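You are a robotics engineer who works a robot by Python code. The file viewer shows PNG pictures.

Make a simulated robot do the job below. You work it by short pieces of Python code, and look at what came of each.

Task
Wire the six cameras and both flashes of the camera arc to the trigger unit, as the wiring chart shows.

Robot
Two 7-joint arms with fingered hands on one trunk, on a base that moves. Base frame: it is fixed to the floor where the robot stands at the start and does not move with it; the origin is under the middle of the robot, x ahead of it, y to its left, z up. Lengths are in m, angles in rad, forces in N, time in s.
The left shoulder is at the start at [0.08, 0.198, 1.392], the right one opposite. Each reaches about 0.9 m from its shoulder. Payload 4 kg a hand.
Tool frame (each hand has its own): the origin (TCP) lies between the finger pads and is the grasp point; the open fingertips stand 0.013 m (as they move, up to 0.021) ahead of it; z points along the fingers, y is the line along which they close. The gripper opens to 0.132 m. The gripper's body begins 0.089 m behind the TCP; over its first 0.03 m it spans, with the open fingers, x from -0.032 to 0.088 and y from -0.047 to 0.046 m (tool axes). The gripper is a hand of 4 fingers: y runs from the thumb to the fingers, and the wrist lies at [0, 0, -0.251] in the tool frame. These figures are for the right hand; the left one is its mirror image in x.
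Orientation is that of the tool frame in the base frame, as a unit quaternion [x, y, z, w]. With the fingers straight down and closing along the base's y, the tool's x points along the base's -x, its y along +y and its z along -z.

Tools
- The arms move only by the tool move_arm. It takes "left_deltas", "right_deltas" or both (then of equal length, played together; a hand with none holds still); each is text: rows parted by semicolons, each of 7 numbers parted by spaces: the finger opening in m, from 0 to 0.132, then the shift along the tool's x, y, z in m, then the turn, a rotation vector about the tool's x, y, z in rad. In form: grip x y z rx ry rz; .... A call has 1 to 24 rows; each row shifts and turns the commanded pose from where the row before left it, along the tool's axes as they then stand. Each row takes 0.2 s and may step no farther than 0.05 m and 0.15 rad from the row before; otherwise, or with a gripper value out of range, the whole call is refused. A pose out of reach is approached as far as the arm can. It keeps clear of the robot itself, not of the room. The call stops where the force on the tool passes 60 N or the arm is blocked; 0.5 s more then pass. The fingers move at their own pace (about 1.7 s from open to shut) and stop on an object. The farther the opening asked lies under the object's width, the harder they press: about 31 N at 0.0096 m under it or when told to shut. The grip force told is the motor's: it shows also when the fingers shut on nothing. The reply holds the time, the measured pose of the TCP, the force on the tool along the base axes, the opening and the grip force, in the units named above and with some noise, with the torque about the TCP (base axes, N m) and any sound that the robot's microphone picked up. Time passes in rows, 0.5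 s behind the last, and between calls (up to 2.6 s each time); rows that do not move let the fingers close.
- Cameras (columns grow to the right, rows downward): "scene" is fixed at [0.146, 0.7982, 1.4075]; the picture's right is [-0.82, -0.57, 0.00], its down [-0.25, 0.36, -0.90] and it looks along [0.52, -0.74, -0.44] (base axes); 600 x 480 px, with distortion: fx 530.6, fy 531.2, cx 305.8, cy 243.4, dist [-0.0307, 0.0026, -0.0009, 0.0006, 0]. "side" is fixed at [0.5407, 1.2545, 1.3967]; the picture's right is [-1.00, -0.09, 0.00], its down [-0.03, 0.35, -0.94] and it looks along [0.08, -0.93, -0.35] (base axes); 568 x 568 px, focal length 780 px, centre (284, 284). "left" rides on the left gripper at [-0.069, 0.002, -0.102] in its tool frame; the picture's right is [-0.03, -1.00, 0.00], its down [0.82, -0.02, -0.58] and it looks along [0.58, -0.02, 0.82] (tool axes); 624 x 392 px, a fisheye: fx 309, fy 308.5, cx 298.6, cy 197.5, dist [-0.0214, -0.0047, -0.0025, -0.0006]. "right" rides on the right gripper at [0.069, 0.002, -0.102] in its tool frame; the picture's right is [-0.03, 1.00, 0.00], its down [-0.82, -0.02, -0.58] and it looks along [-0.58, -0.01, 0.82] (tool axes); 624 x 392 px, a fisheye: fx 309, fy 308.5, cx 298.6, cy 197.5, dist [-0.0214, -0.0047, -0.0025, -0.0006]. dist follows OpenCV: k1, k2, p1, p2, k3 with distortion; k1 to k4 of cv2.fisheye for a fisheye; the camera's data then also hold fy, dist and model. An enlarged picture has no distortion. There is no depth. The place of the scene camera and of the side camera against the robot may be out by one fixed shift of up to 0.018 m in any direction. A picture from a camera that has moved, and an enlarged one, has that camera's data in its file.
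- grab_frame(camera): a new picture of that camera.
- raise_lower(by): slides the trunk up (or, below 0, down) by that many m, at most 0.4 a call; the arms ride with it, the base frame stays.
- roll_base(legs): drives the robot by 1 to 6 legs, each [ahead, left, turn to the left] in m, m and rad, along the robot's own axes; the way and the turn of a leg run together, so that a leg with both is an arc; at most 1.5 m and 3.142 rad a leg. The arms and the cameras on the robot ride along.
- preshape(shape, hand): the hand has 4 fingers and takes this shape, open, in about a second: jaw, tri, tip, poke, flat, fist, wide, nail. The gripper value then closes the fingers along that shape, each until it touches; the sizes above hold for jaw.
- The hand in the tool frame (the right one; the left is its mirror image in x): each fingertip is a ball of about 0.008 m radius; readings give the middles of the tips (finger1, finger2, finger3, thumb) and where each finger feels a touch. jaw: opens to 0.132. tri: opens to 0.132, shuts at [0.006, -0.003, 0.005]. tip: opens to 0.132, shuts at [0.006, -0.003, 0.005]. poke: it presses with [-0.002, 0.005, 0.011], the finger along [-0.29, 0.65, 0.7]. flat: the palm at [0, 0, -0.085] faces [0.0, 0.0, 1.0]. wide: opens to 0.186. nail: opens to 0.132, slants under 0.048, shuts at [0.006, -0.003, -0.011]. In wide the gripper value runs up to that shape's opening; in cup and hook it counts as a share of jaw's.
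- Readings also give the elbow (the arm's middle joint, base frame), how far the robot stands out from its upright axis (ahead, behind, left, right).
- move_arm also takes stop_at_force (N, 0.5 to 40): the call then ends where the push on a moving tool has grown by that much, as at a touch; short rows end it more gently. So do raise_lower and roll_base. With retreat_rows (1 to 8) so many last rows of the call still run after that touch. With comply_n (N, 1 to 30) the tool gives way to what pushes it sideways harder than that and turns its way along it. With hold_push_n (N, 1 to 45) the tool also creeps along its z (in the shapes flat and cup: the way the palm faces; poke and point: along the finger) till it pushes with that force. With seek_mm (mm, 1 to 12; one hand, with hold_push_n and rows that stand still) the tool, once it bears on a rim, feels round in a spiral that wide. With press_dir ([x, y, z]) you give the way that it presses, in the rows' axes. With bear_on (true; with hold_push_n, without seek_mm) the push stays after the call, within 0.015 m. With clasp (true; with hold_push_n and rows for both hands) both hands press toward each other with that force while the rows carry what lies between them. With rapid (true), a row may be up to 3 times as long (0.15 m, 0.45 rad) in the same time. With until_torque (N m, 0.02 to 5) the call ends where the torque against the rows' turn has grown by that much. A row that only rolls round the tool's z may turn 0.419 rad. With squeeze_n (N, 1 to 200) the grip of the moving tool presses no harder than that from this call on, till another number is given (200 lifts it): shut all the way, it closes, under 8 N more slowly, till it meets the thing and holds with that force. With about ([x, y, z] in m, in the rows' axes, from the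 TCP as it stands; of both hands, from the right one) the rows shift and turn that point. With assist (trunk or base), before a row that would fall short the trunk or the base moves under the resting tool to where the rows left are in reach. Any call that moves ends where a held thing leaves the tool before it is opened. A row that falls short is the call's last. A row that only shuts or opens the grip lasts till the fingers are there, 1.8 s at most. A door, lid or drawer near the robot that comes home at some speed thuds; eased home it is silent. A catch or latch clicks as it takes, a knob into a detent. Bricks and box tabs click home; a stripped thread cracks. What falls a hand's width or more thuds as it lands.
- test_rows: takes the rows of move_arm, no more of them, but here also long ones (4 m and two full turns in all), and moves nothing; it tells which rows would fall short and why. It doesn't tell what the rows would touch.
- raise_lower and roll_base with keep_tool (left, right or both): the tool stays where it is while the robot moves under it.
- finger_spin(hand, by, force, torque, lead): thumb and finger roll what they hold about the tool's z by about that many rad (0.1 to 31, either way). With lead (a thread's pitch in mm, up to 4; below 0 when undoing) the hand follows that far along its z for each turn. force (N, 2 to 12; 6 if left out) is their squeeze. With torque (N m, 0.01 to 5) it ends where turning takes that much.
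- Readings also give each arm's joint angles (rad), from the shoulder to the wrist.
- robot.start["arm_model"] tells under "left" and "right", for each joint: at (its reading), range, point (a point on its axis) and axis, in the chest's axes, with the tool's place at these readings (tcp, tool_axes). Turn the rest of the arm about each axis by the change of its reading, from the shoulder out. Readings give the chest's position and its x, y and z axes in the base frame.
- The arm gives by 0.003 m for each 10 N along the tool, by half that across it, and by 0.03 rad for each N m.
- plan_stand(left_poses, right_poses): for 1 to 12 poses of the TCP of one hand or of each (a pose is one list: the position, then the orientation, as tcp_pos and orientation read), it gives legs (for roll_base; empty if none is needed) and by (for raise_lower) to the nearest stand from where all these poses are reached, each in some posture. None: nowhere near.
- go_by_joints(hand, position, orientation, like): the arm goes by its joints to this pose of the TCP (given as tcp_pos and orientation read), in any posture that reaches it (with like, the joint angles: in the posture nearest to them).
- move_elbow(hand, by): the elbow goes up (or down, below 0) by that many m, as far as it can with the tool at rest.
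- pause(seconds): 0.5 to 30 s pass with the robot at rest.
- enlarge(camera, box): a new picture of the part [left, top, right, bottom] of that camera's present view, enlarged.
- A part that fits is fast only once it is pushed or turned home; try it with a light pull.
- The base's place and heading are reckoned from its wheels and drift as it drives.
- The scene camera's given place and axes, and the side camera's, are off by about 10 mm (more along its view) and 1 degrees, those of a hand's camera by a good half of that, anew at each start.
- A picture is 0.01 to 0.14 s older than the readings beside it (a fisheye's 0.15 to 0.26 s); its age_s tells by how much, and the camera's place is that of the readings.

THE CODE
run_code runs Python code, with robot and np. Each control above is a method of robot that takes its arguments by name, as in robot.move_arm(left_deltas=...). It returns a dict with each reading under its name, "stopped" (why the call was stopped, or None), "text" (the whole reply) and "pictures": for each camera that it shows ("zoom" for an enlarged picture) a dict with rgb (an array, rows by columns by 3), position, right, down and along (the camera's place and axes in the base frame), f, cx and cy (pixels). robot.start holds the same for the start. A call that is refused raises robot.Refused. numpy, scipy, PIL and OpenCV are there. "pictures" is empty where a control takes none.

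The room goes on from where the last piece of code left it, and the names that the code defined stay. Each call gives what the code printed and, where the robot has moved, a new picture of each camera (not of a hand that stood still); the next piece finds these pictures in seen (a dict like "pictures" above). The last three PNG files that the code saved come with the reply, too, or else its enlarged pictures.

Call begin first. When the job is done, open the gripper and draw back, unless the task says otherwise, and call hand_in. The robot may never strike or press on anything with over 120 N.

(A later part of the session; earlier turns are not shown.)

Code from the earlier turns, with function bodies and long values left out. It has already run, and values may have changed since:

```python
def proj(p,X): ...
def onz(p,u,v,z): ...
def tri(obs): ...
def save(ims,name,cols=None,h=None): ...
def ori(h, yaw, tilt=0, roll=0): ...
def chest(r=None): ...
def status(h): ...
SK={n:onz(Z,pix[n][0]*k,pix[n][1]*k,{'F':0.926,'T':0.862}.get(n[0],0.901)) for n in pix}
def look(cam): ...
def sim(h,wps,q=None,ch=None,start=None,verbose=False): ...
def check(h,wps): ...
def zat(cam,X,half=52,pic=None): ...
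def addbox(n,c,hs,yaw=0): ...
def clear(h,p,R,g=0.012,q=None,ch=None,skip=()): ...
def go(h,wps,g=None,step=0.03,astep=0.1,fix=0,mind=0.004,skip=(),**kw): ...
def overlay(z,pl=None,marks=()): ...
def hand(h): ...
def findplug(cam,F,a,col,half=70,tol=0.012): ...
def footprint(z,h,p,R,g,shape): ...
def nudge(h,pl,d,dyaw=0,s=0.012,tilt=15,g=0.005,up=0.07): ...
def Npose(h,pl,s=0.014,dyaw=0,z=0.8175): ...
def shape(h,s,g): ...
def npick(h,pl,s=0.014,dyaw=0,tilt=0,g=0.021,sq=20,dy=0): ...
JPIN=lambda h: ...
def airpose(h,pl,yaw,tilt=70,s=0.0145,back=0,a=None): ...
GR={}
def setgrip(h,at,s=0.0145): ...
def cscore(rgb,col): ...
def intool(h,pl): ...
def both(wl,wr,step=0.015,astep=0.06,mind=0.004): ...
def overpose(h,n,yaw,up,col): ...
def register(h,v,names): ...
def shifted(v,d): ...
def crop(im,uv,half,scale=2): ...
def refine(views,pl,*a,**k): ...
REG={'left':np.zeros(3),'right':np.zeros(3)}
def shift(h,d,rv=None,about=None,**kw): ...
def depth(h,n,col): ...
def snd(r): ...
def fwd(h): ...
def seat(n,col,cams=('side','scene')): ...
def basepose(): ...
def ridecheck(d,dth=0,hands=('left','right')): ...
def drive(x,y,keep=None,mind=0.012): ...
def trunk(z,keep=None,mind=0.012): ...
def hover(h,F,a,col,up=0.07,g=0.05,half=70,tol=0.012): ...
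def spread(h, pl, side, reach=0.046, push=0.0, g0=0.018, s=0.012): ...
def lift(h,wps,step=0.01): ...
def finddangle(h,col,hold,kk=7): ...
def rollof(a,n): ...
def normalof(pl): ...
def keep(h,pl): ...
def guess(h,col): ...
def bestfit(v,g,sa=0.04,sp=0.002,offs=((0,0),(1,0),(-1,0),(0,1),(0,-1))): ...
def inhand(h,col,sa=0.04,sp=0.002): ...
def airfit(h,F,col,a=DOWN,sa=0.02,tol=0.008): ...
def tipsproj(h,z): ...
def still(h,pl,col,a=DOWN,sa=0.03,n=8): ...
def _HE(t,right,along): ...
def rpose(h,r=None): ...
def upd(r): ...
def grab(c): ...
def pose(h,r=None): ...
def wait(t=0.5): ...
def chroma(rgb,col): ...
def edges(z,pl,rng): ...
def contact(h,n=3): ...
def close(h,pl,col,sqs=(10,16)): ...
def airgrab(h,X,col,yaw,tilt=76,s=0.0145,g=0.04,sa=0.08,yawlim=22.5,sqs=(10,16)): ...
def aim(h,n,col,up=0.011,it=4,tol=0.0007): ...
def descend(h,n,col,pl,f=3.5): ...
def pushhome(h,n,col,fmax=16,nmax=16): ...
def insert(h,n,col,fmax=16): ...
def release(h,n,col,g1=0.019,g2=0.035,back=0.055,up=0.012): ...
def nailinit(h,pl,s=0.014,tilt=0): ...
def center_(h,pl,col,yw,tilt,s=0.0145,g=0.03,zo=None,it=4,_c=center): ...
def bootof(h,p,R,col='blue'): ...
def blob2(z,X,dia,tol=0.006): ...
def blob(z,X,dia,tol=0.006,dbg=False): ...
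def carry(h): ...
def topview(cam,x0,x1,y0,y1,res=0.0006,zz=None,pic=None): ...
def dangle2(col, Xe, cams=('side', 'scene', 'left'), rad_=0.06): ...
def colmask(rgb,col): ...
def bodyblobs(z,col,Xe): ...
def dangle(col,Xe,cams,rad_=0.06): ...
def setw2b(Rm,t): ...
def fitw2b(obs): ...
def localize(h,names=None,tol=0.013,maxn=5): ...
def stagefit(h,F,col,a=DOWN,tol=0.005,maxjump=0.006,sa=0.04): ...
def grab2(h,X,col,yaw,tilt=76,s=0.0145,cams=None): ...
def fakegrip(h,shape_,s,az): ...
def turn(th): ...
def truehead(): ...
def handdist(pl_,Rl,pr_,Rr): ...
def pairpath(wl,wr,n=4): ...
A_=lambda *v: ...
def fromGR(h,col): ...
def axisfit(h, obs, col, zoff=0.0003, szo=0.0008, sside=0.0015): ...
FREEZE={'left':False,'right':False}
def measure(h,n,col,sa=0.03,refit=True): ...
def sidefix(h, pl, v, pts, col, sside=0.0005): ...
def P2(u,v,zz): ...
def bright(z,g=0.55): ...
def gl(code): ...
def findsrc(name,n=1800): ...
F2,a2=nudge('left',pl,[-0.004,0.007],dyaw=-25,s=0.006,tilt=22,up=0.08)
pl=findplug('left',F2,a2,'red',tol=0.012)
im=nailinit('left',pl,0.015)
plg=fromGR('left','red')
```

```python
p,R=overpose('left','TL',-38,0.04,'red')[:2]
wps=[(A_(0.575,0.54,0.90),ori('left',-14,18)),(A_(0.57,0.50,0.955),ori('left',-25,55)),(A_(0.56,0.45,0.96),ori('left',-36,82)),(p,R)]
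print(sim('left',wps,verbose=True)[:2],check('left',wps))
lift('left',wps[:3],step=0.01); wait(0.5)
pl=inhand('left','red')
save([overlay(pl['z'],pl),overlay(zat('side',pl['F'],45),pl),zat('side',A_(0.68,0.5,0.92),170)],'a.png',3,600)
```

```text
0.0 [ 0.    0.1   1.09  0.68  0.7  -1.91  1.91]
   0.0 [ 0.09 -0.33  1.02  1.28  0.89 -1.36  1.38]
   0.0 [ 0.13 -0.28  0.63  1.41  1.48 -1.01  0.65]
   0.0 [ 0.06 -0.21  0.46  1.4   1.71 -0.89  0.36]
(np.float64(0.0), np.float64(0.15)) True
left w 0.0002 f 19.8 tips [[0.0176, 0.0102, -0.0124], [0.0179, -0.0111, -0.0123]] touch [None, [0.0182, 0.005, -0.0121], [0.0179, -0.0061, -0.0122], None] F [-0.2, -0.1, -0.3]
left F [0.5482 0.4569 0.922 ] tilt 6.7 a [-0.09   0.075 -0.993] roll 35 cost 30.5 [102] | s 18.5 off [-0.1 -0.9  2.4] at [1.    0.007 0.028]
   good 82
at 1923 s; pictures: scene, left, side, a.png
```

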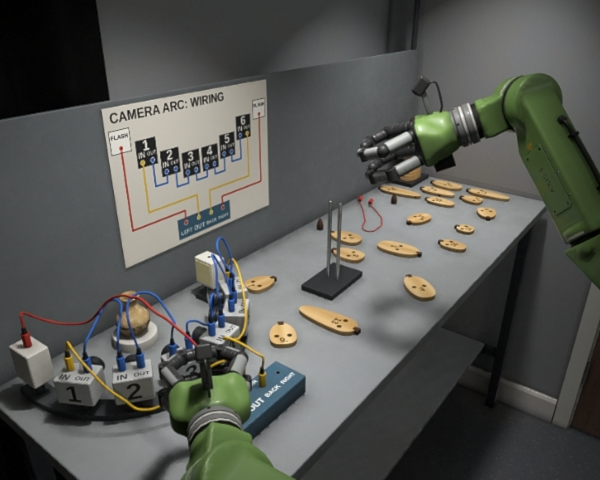

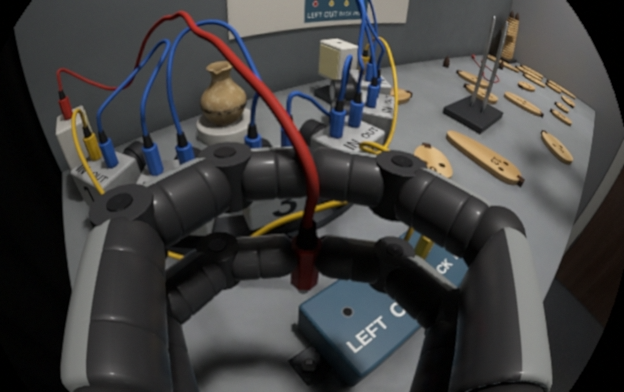

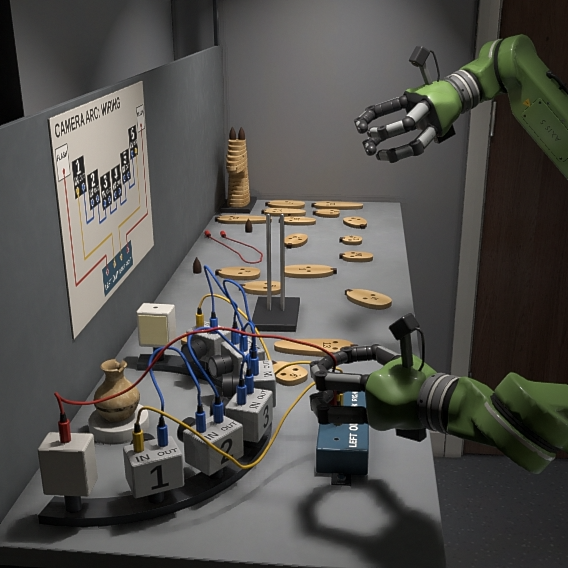

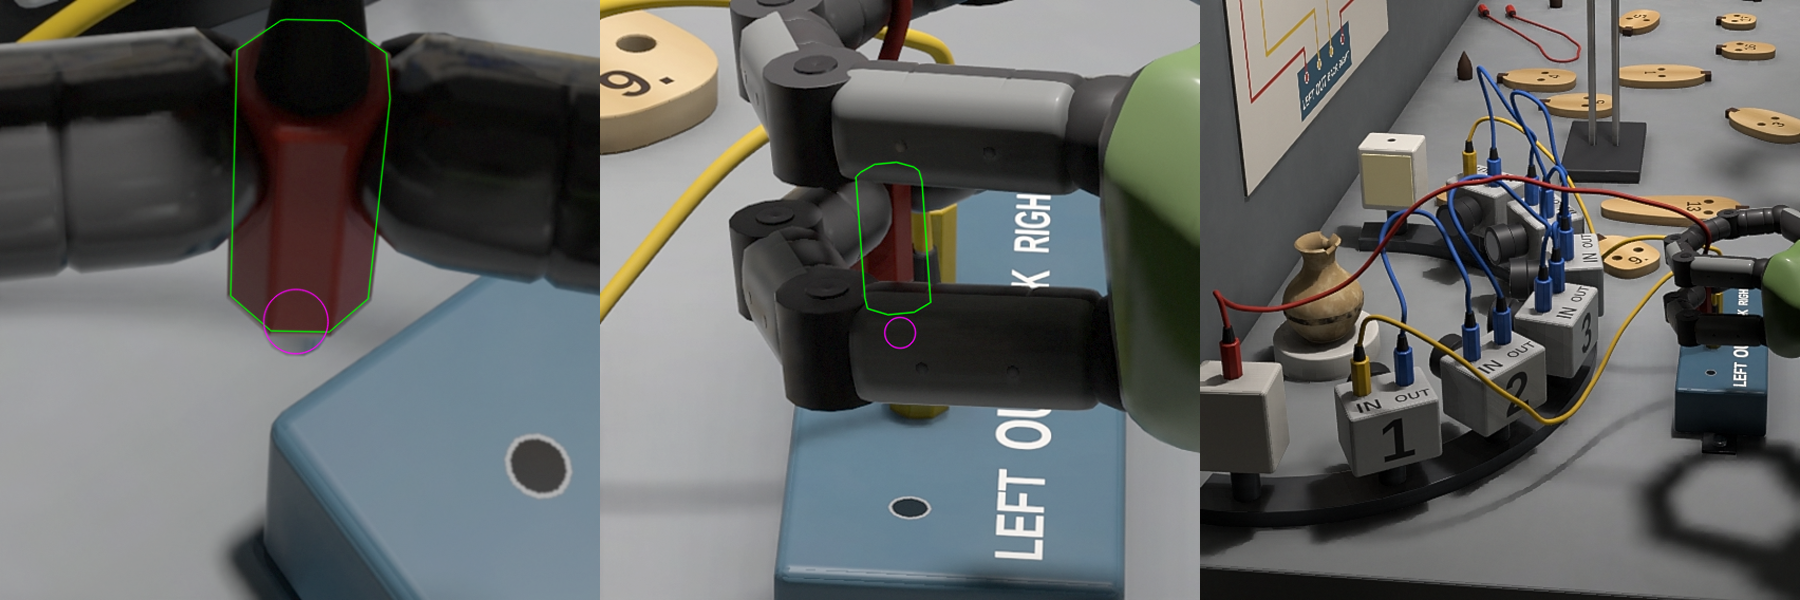

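```python
Ft,at=GR['left']; print(Ft,at)
v_=Ft-A_(-0.069,0.002,-0.102); v_/=np.linalg.norm(v_)
GR['left']=(Ft-0.0015*v_,at); FREEZE['left']=True; print(GR['left'])
p,R=overpose('left','TL',-38,0.04,'red')[:2]; p2,R2=overpose('left','TL',-38,0.018,'red')[:2]
print(check('left',[(p,R),(p2,R2)]))
lift('left',[(p,R),(p2,R2)],step=0.008); wait(0.5)
plg=fromGR('left','red')
save([overlay(bright(zat('left',plg['tip'],60)),plg,[SK['TL']]),overlay(zat('side',plg['F'],55),plg,[SK['TL']]),overlay(zat('right',plg['F'],30),plg,[SK['TL']])],'a.png',3,600)
```

```text
[ 0.0351 -0.0013 -0.0099] [0.9998 0.0018 0.0175]
(array([ 0.034 , -0.0013, -0.0109]), array([0.9998, 0.0018, 0.0175]))
True
Traceback (most recent call last):
  File "code236", line 6, in <module>
    lift('left',[(p,R),(p2,R2)],step=0.008); wait(0.5)
    ~~~~^^^^^^^^^^^^^^^^^^^^^^^^^^^^^^^^^^^
  File "code64", line 6, in lift
    go(h,[wp],step=step,astep=0.06)
    ~~^^^^^^^^^^^^^^^^^^^^^^^^^^^^^
RuntimeError: clearance (-0.0008, 'cabY', 0, [0.558, 0.427, 0.946])
at 1925 s; pictures: scene, side
```

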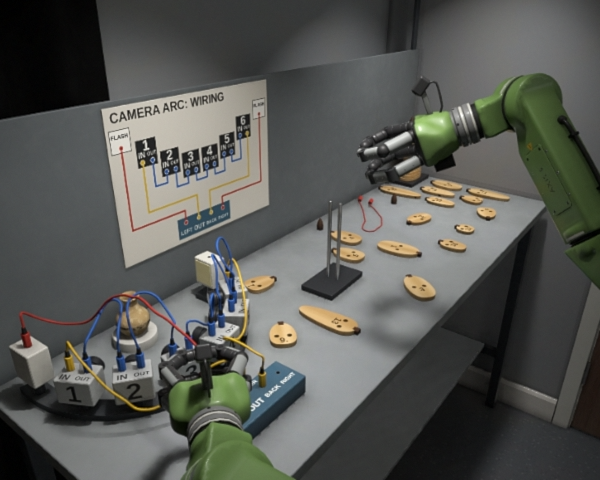

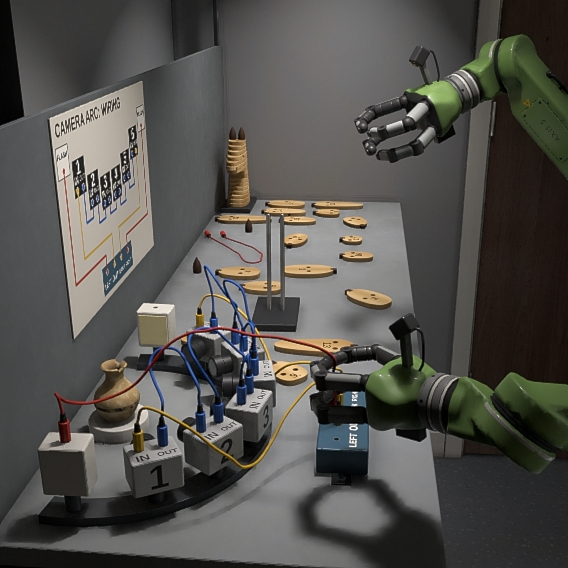

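```python
print(clear('left',*overpose('left','TL',-38,-0.01,'red')[:2],0.0,skip=('cabY',)))
go('left',[(p,R),(p2,R2)],step=0.008,astep=0.06,skip=('cabY',),mind=0.002); wait(0.5); hand('left')
plg=fromGR('left','red')
save([overlay(bright(zat('left',plg['tip'],60)),plg,[SK['TL']]),overlay(zat('side',plg['F'],55),plg,[SK['TL']]),overlay(zat('right',plg['F'],30),plg,[SK['TL']])],'a.png',3,600)
```

```text
(0.0073, 'trig', 13)
off target left [0.0041 0.0044]
left w 0.0002 f 19.7 tips [[0.0176, 0.0102, -0.0124], [0.0179, -0.0111, -0.0123]] touch [None, [0.0178, 0.0051, -0.0119], [0.0184, -0.0062, -0.0124], None] F [0.05, 0.01, -0.35]
at 1931 s; pictures: scene, left, side, a.png
```

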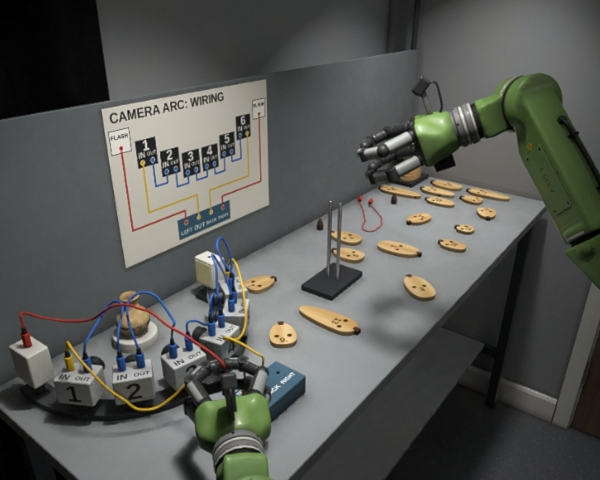

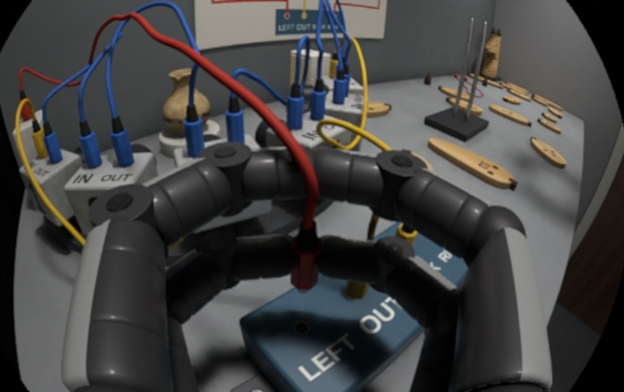

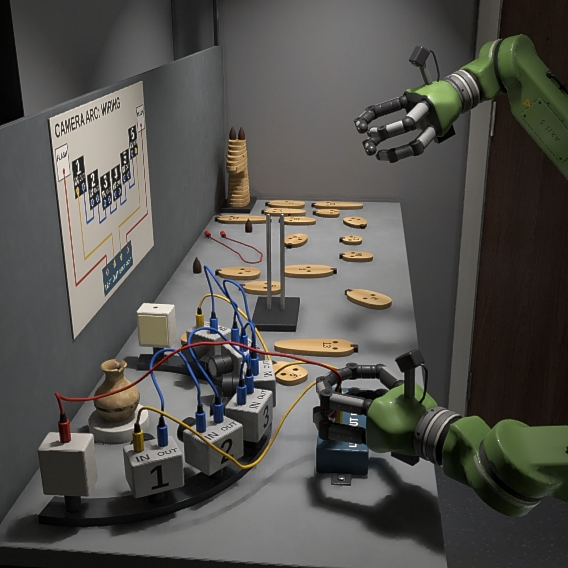

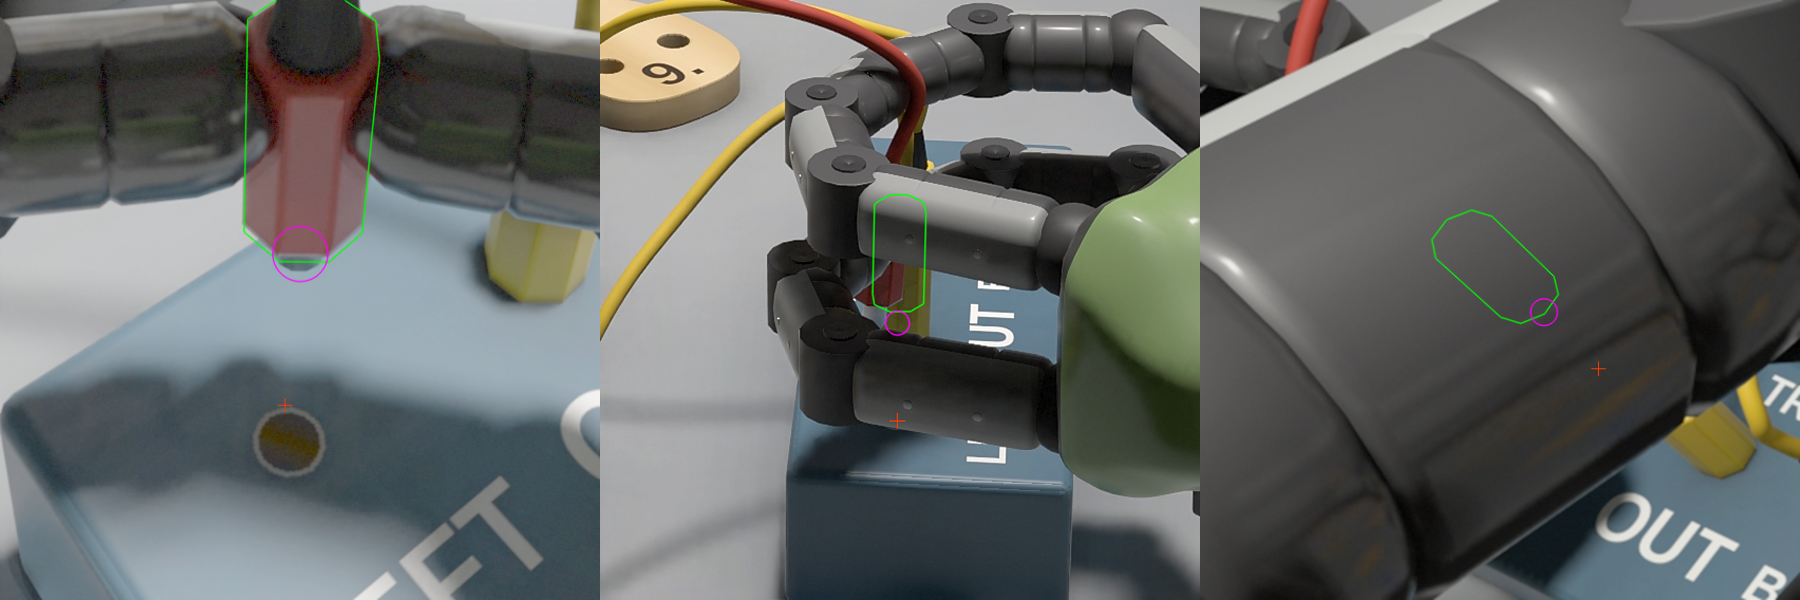

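```python
for n_ in ['measure','intool','axisfit','depth']:
    try: findsrc(n_)
    except Exception as e: print(n_,e)
pl=inhand('left','red')
zs_=zat('side',pl['F'],30)
save([overlay(bright(pl['z']),pl),overlay(bright(zs_),pl),bright(zs_)],'a.png',3,600)
```

```text
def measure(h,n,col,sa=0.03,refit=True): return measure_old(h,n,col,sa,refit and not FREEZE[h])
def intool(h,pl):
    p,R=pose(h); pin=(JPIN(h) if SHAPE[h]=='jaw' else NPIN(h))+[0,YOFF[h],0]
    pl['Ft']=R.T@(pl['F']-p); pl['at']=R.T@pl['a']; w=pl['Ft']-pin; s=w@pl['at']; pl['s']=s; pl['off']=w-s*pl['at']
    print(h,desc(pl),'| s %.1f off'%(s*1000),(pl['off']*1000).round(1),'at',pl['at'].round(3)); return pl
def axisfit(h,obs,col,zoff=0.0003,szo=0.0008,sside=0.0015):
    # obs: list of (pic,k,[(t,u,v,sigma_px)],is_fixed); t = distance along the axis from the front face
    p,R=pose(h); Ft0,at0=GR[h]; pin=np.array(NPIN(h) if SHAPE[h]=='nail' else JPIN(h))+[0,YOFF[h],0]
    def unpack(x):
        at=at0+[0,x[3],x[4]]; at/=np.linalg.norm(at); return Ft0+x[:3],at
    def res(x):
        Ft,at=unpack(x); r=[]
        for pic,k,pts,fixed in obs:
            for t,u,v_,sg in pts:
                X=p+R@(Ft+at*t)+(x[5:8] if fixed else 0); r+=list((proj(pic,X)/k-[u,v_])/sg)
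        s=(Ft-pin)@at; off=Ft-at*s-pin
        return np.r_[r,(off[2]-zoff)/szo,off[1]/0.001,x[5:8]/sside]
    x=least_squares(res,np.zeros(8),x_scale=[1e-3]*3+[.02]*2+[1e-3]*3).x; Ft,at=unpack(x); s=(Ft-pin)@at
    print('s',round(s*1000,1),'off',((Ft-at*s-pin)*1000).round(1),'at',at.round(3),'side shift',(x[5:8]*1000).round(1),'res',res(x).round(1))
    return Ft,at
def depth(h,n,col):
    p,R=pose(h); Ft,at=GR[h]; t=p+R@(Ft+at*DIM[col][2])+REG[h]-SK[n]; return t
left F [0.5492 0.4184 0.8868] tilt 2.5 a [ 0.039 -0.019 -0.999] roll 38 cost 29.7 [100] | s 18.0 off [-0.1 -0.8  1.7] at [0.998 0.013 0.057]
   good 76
at 1936 s; pictures: a.png
```

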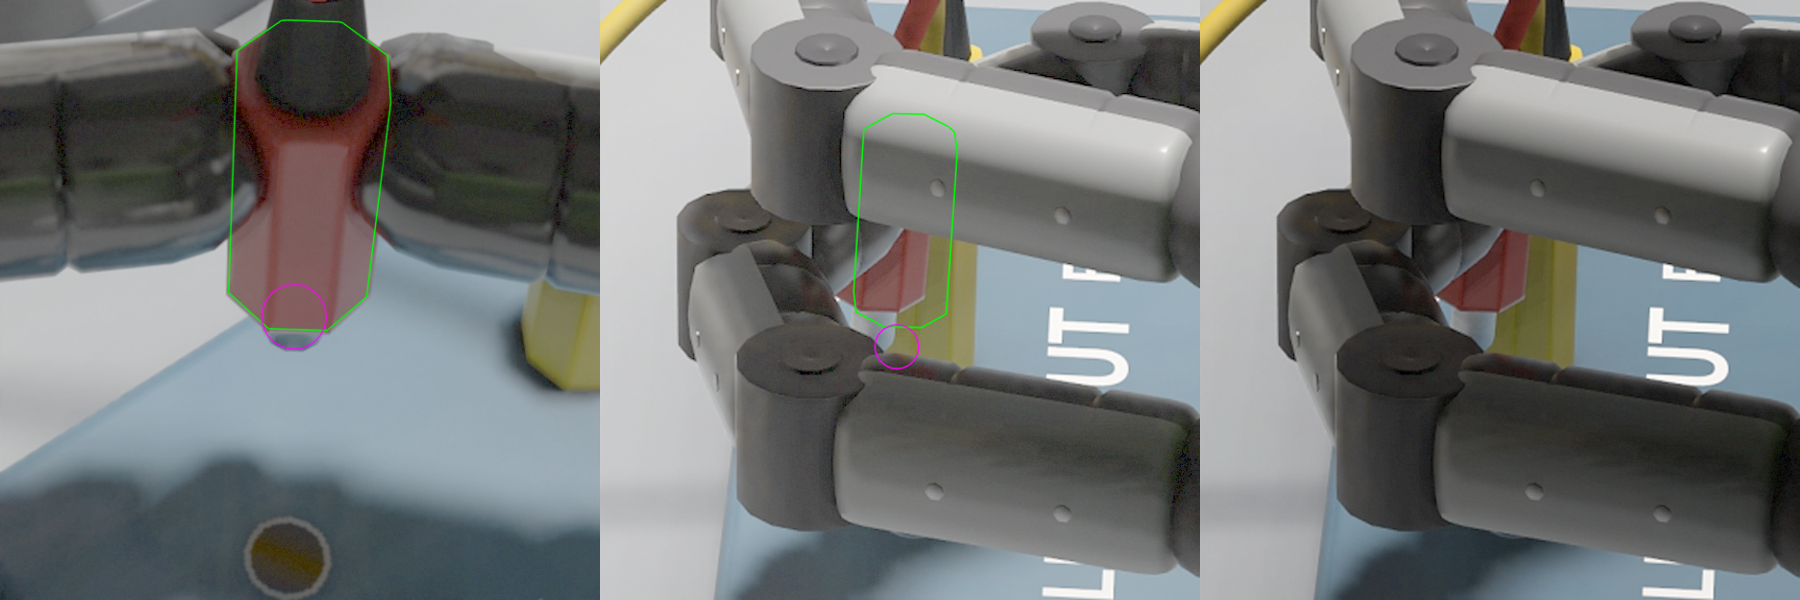

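```python
zl=pl['z']; kk=624/600
Xh=onz(zl,288*kk,558*kk,SK['TL'][2]); reg=SK['TL']-Xh; print('reg',reg*1000)
zl2=dict(zl); zl2['position']=zl['position']+reg
uF=proj(zl,pl['F']); ks=568/600
X,e=tri([(zl2,uF[0],uF[1]),(zs_,279*ks,297*ks)]); print(X,e,'fit F+reg',pl['F']+reg,'diff mm',(X-pl['F']-reg)*1000)
p,R=pose('left'); print('Ft',R.T@(X-reg-p),pl['Ft'],GR['left'])
zt=zat('side',SK['TR'],25); save([overlay(zt,None,[SK['TR'],SK['TL']])],'a.png',1,568)
```

```text
reg [ 3.9811 -1.8845  0.    ]
[0.5522 0.4171 0.8873] [0.0006, 0.0006] fit F+reg [0.5532 0.4165 0.8868] diff mm [-0.9605  0.6573  0.447 ]
Ft [ 0.0355 -0.0014 -0.0094] [ 0.0359 -0.0013 -0.0082] (array([ 0.034 , -0.0013, -0.0109]), array([0.9998, 0.0018, 0.0175]))
at 1939 s; pictures: a.png
```

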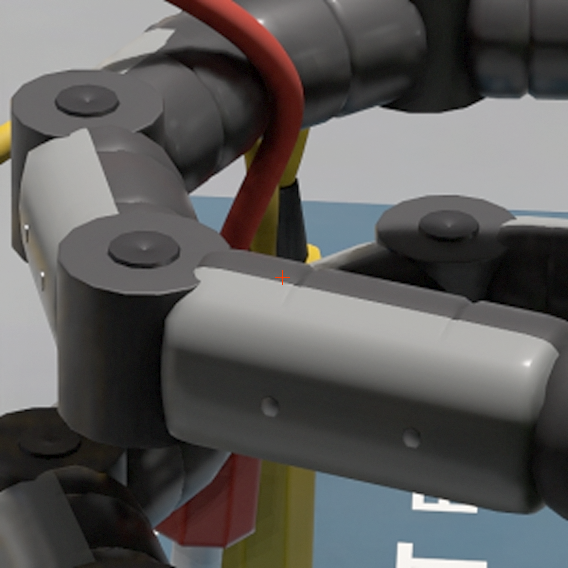

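```python
GR['left']=(A_(0.0350,-0.0013,-0.0094),pl['at'].copy()); FREEZE['left']=True; REG['left']=reg.copy()
r=aim('left','TL','red')
plg=fromGR('left','red')
save([overlay(bright(zat('left',plg['tip'],45)),plg,[SK['TL']-REG['left']]),bright(zat('side',plg['F'],30))],'a.png',2,624); print(REG['left'])
```

```text
reg [ 3.1 -1.3  1.8] tip-socket mm [ 5.  -3.5 22.9] tilt 2.5
  reg [ 2.8 -2.6  2.4] tip-socket mm [-0.1  0.5 10.7] tilt 0.1
[ 0.0028 -0.0026  0.0024]
at 1945 s; pictures: scene, left, side, a.png
```

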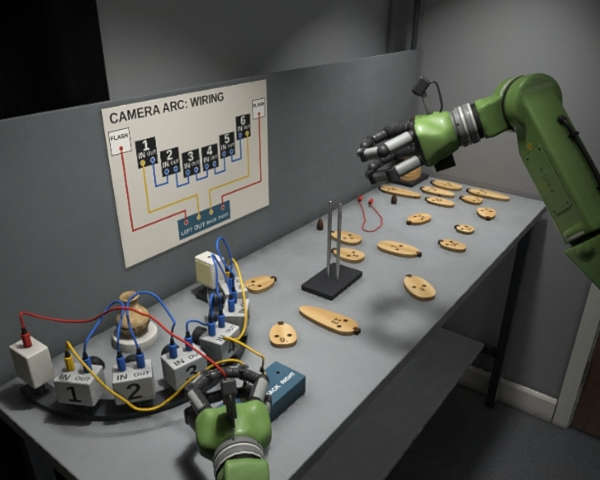

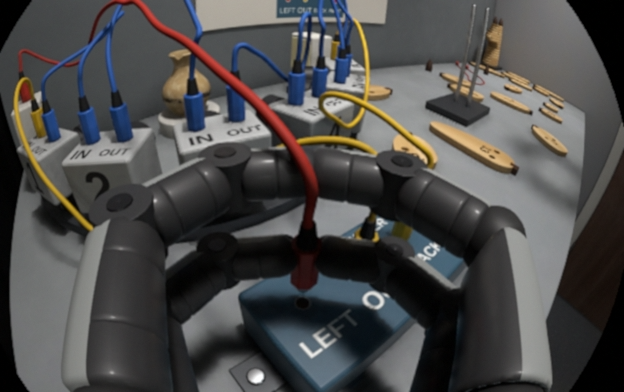

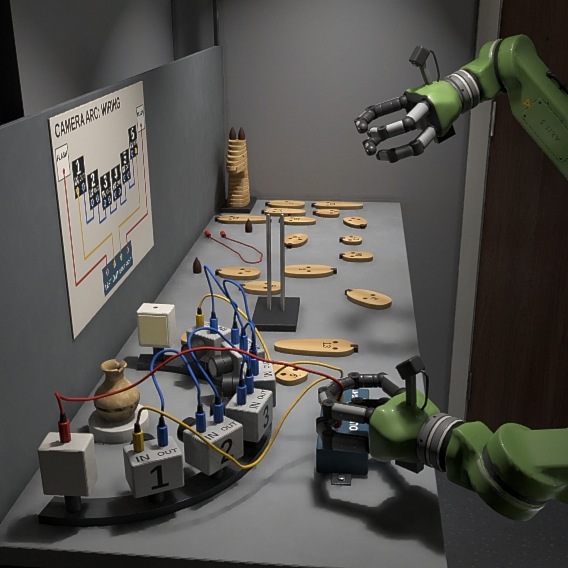

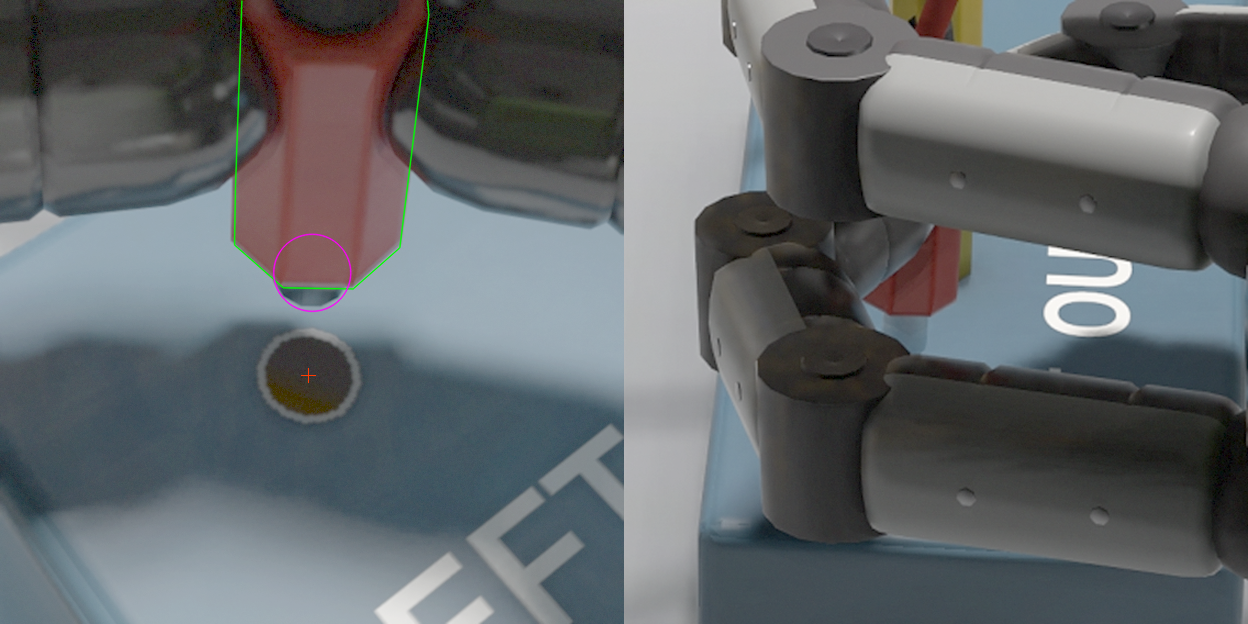

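```python
zs_=zat('side',SK['TL']+A_(0,0,0.012),22)
save([overlay(bright(zs_),None,[SK['TL']+A_(0,0,dz) for dz in (0,0.005,0.011,0.015,0.02,0.025)])],'a.png',1,700)
```

```text
at 1947 s; pictures: a.png
```

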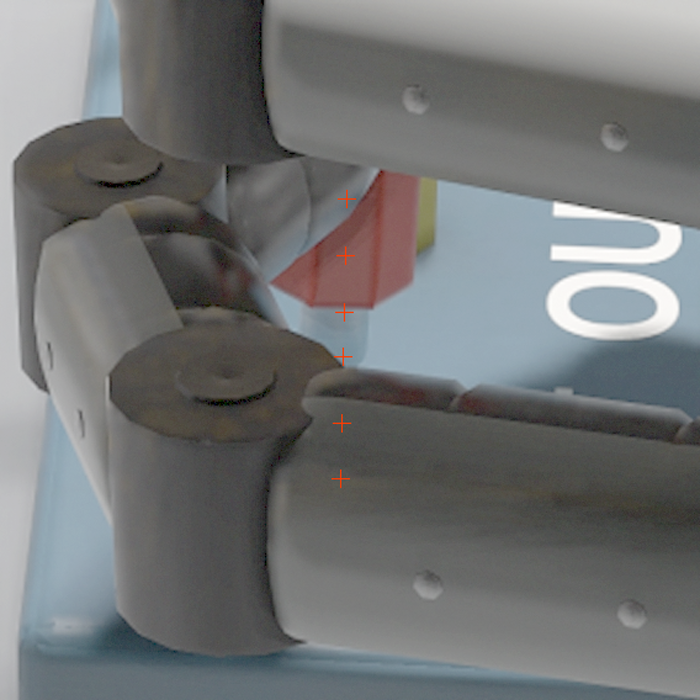

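```python
r['e']=np.array(r['e'])+A_(0.0005,-0.0004,-0.001)
t=descend('left','TL','red',r)
plg=fromGR('left','red')
save([overlay(bright(zat('left',plg['tip'],45)),plg,[SK['TL']-REG['left']]),bright(zat('side',SK['TL']+A_(0,0,0.012),30))],'a.png',2,624)
```

```text
STOPPED stopped in row 11 (left hand): the force on the tool changed by as much as was asked; the commanded pose now lies on the row's line, as far along as the tool got
  tip [ 0.  -0.3 -1.9] F [-0.1, -0.7, 1.5] []
at 1953 s; pictures: scene, left, side, a.png
```

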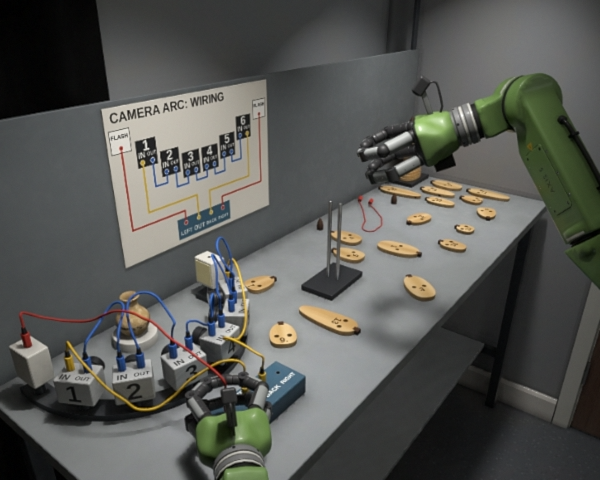

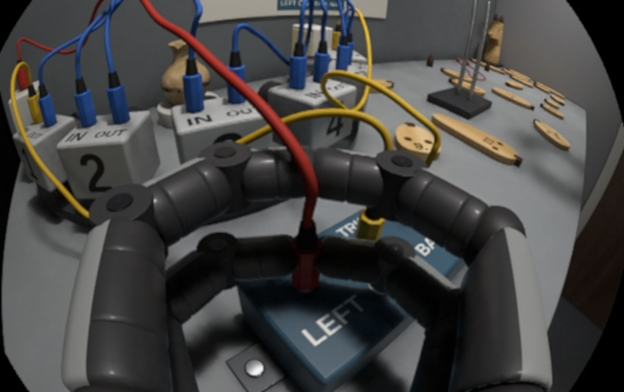

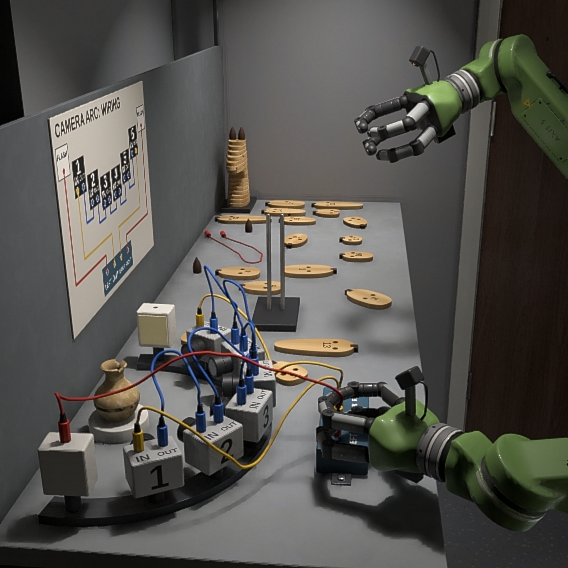

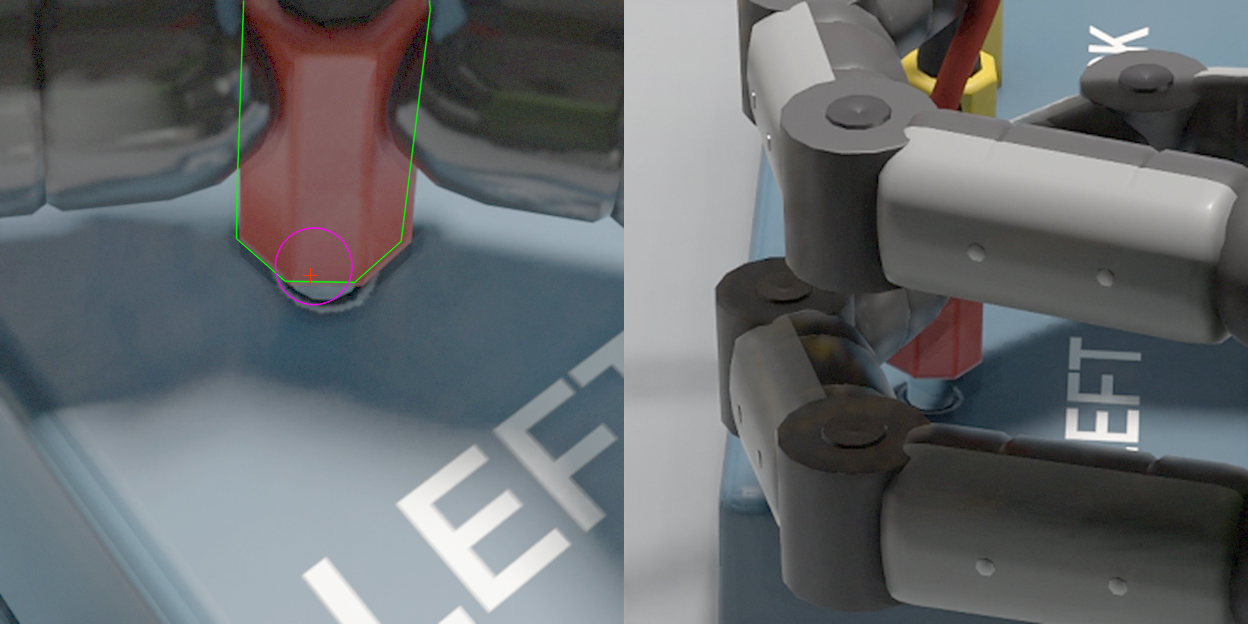

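```python
shift('left',[-0.0003,-0.0004,0])
ok=pushhome('left','TL','red',16); print(ok)
plg=fromGR('left','red')
save([overlay(bright(zat('left',plg['tip'],45)),plg),bright(zat('side',SK['TL']+A_(0,0,0.012),30))],'a.png',2,624)
```

```text
push [(np.float64(2.8), ''), (np.float64(5.0), ''), (np.float64(6.3), ''), (np.float64(7.3), ''), (np.float64(8.3), ''), (np.float64(9.3), ''), (np.float64(8.6), 'snap'), (np.float64(9.7), '')] tip [-0.9 -0.9 -8.3] F [-1.51 -0.75  9.67]
  back [np.float64(4.0), np.float64(2.0), np.float64(0.2), np.float64(-2.4)] tip [-0.2 -1.2 -9. ] []
left w 0.0002 f 20.2 tips [[0.0176, 0.0102, -0.0124], [0.0179, -0.0111, -0.0123]] touch [None, [0.0186, 0.0048, -0.0125], [0.0174, -0.0065, -0.0126], None] F [0.62, 0.9, -2.39]
True
at 1965 s; pictures: scene, left, side, a.png
```

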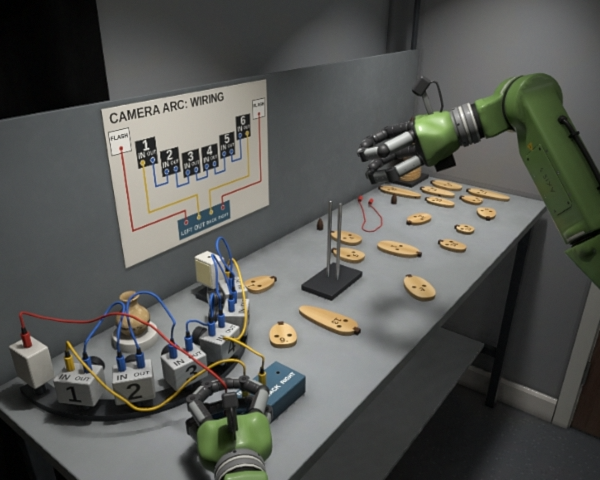

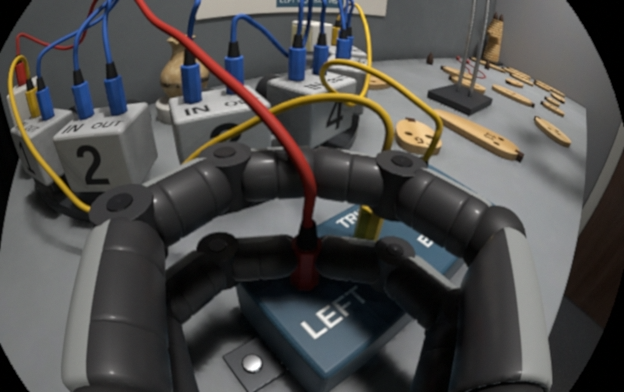

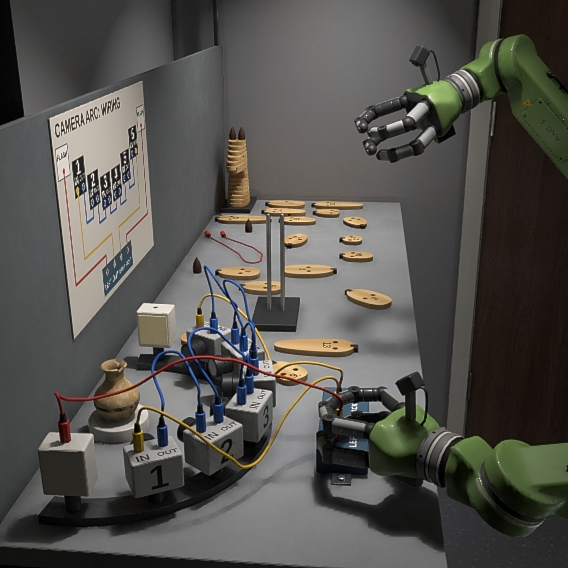

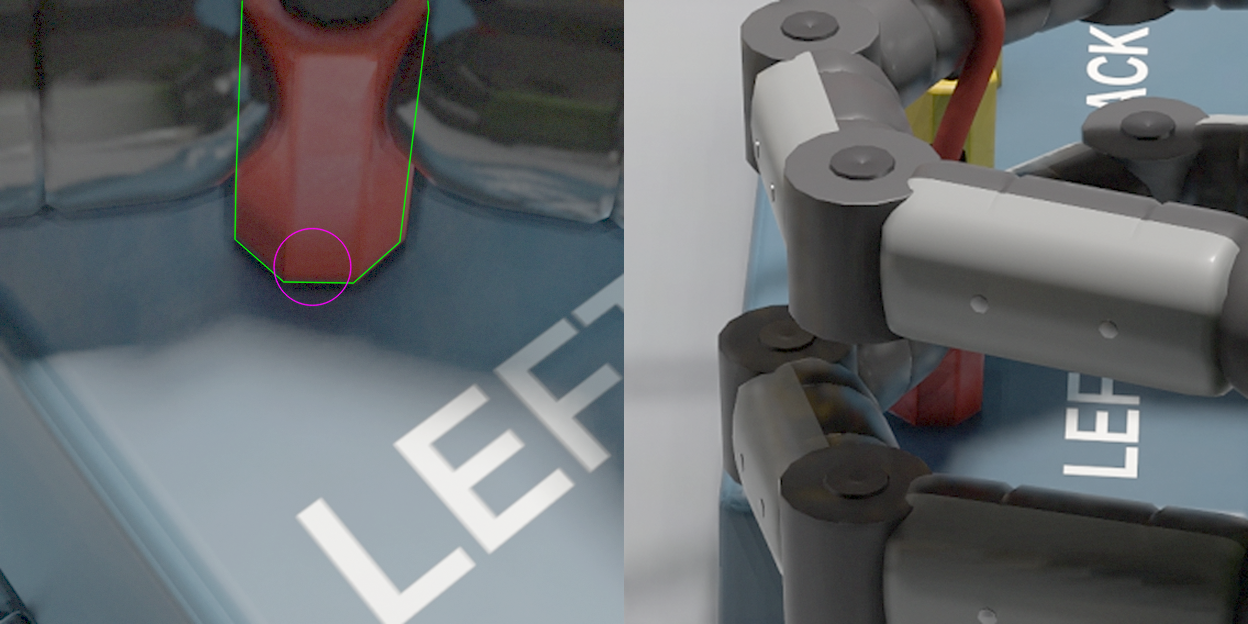

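```python
release('left','TL','red',g1=0.018,g2=0.018,back=0.05,up=0.014); FREEZE['left']=False
p,R=pose('left')
wps=[(p+A_(0.0,0.01,0.05),ori('left',-38,80)),(A_(0.53,0.47,1.10),ori('left',-30,60))]
print(sim('left',wps)[:2]); go('left',wps,step=0.015,skip=('cabY',))
a=zat('side',A_(0.69,0.48,0.90),175); b=zat('scene',A_(0.69,0.48,0.90),160)
save([a,b],'a.png',2,700)
```

```text
released [0.6, 0.7, -1.0] []
(np.float64(0.0), np.float64(0.22))
at 1972 s; pictures: scene, left, side, a.png
```

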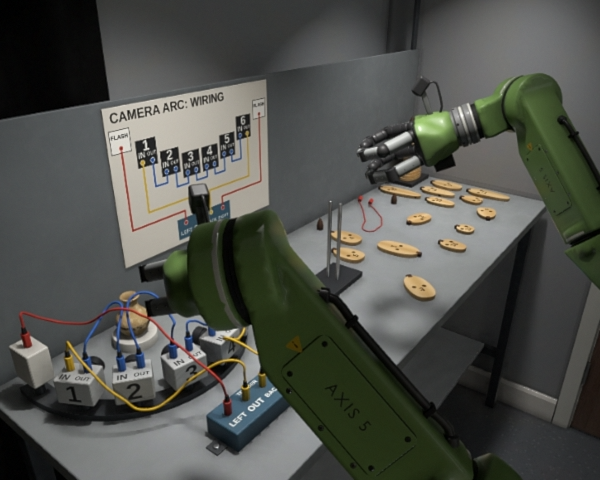

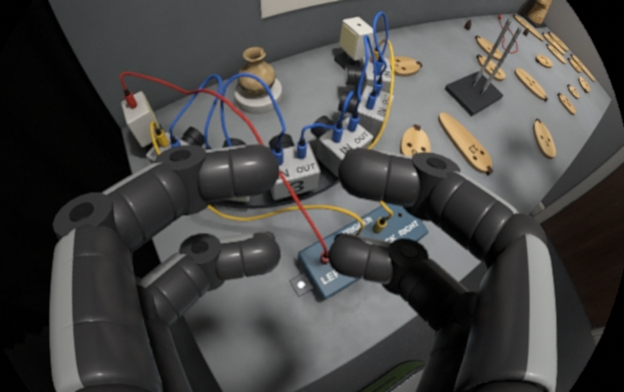

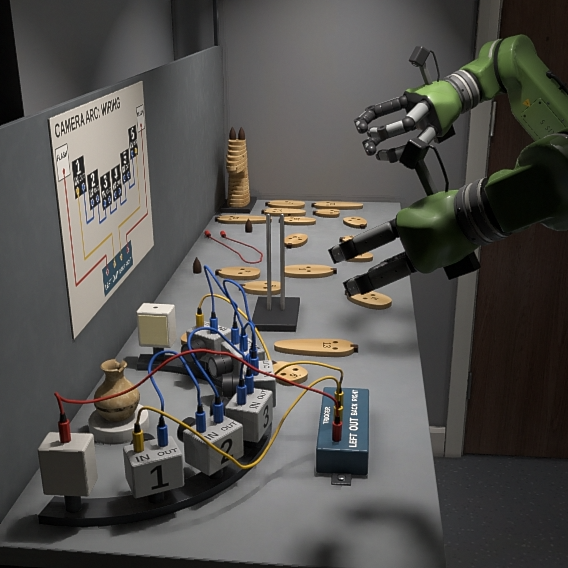

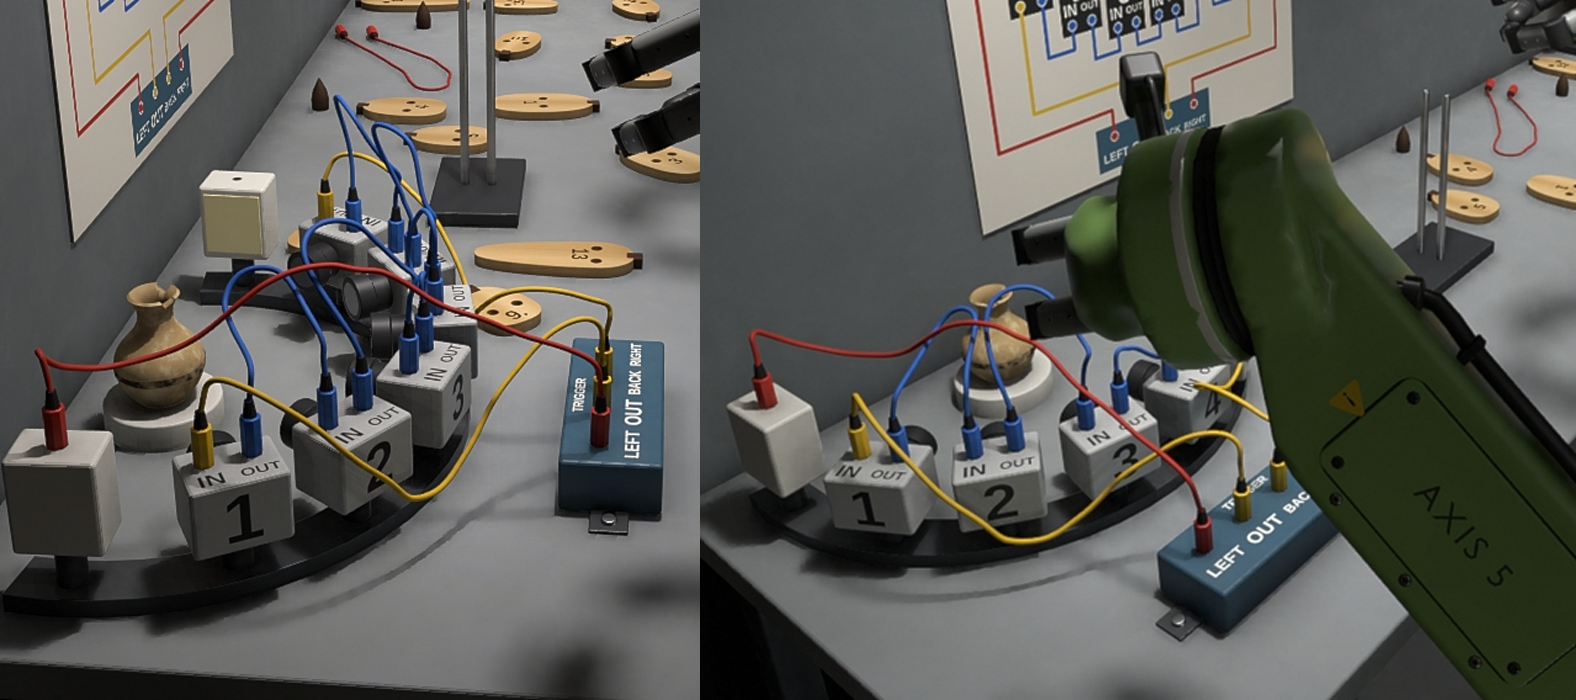

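```python
b=basepose()
wps=[(A_(b[0]+0.585,b[1]+0.23,1.18),ori('left',-24,62))]
print(sim('left',wps)[:2]); go('left',wps,step=0.02)
addbox('cabR',A_(0.72,0.47,0.96),A_(0.13,0.06,0.045)) if False else None
drive(-0.06,-0.33); 
print(basepose(),truehead(),chest()[0]); status('right')
t=topview('side',0.60,0.95,-0.65,-0.20,0.0006); t2=topview('scene',0.60,0.95,-0.65,-0.20,0.0006)
save([t,t2],'a.png',2,600); save([look('right')],'b.png',1,500)
```

```text
(np.float64(0.0), np.float64(0.07))
base [-0.0588, -0.3183, 0.065] None
[-0.0588 -0.3183  0.065 ] 0.027309258620081205 [-0.0552 -0.316   1.2805]
right p [0.5294, -0.5157, 1.1666] q [0.428, -0.557, 1.548, 1.379, 1.295, -1.731, 1.545] F [-0.5, -0.2, 0.1] w 0.0209 0.0 elbow [0.1008, -0.5355, 1.0782] chest [-0.0552, -0.316, 1.2805]
at 1979 s; pictures: scene, right, left, side, a.png, b.png
```

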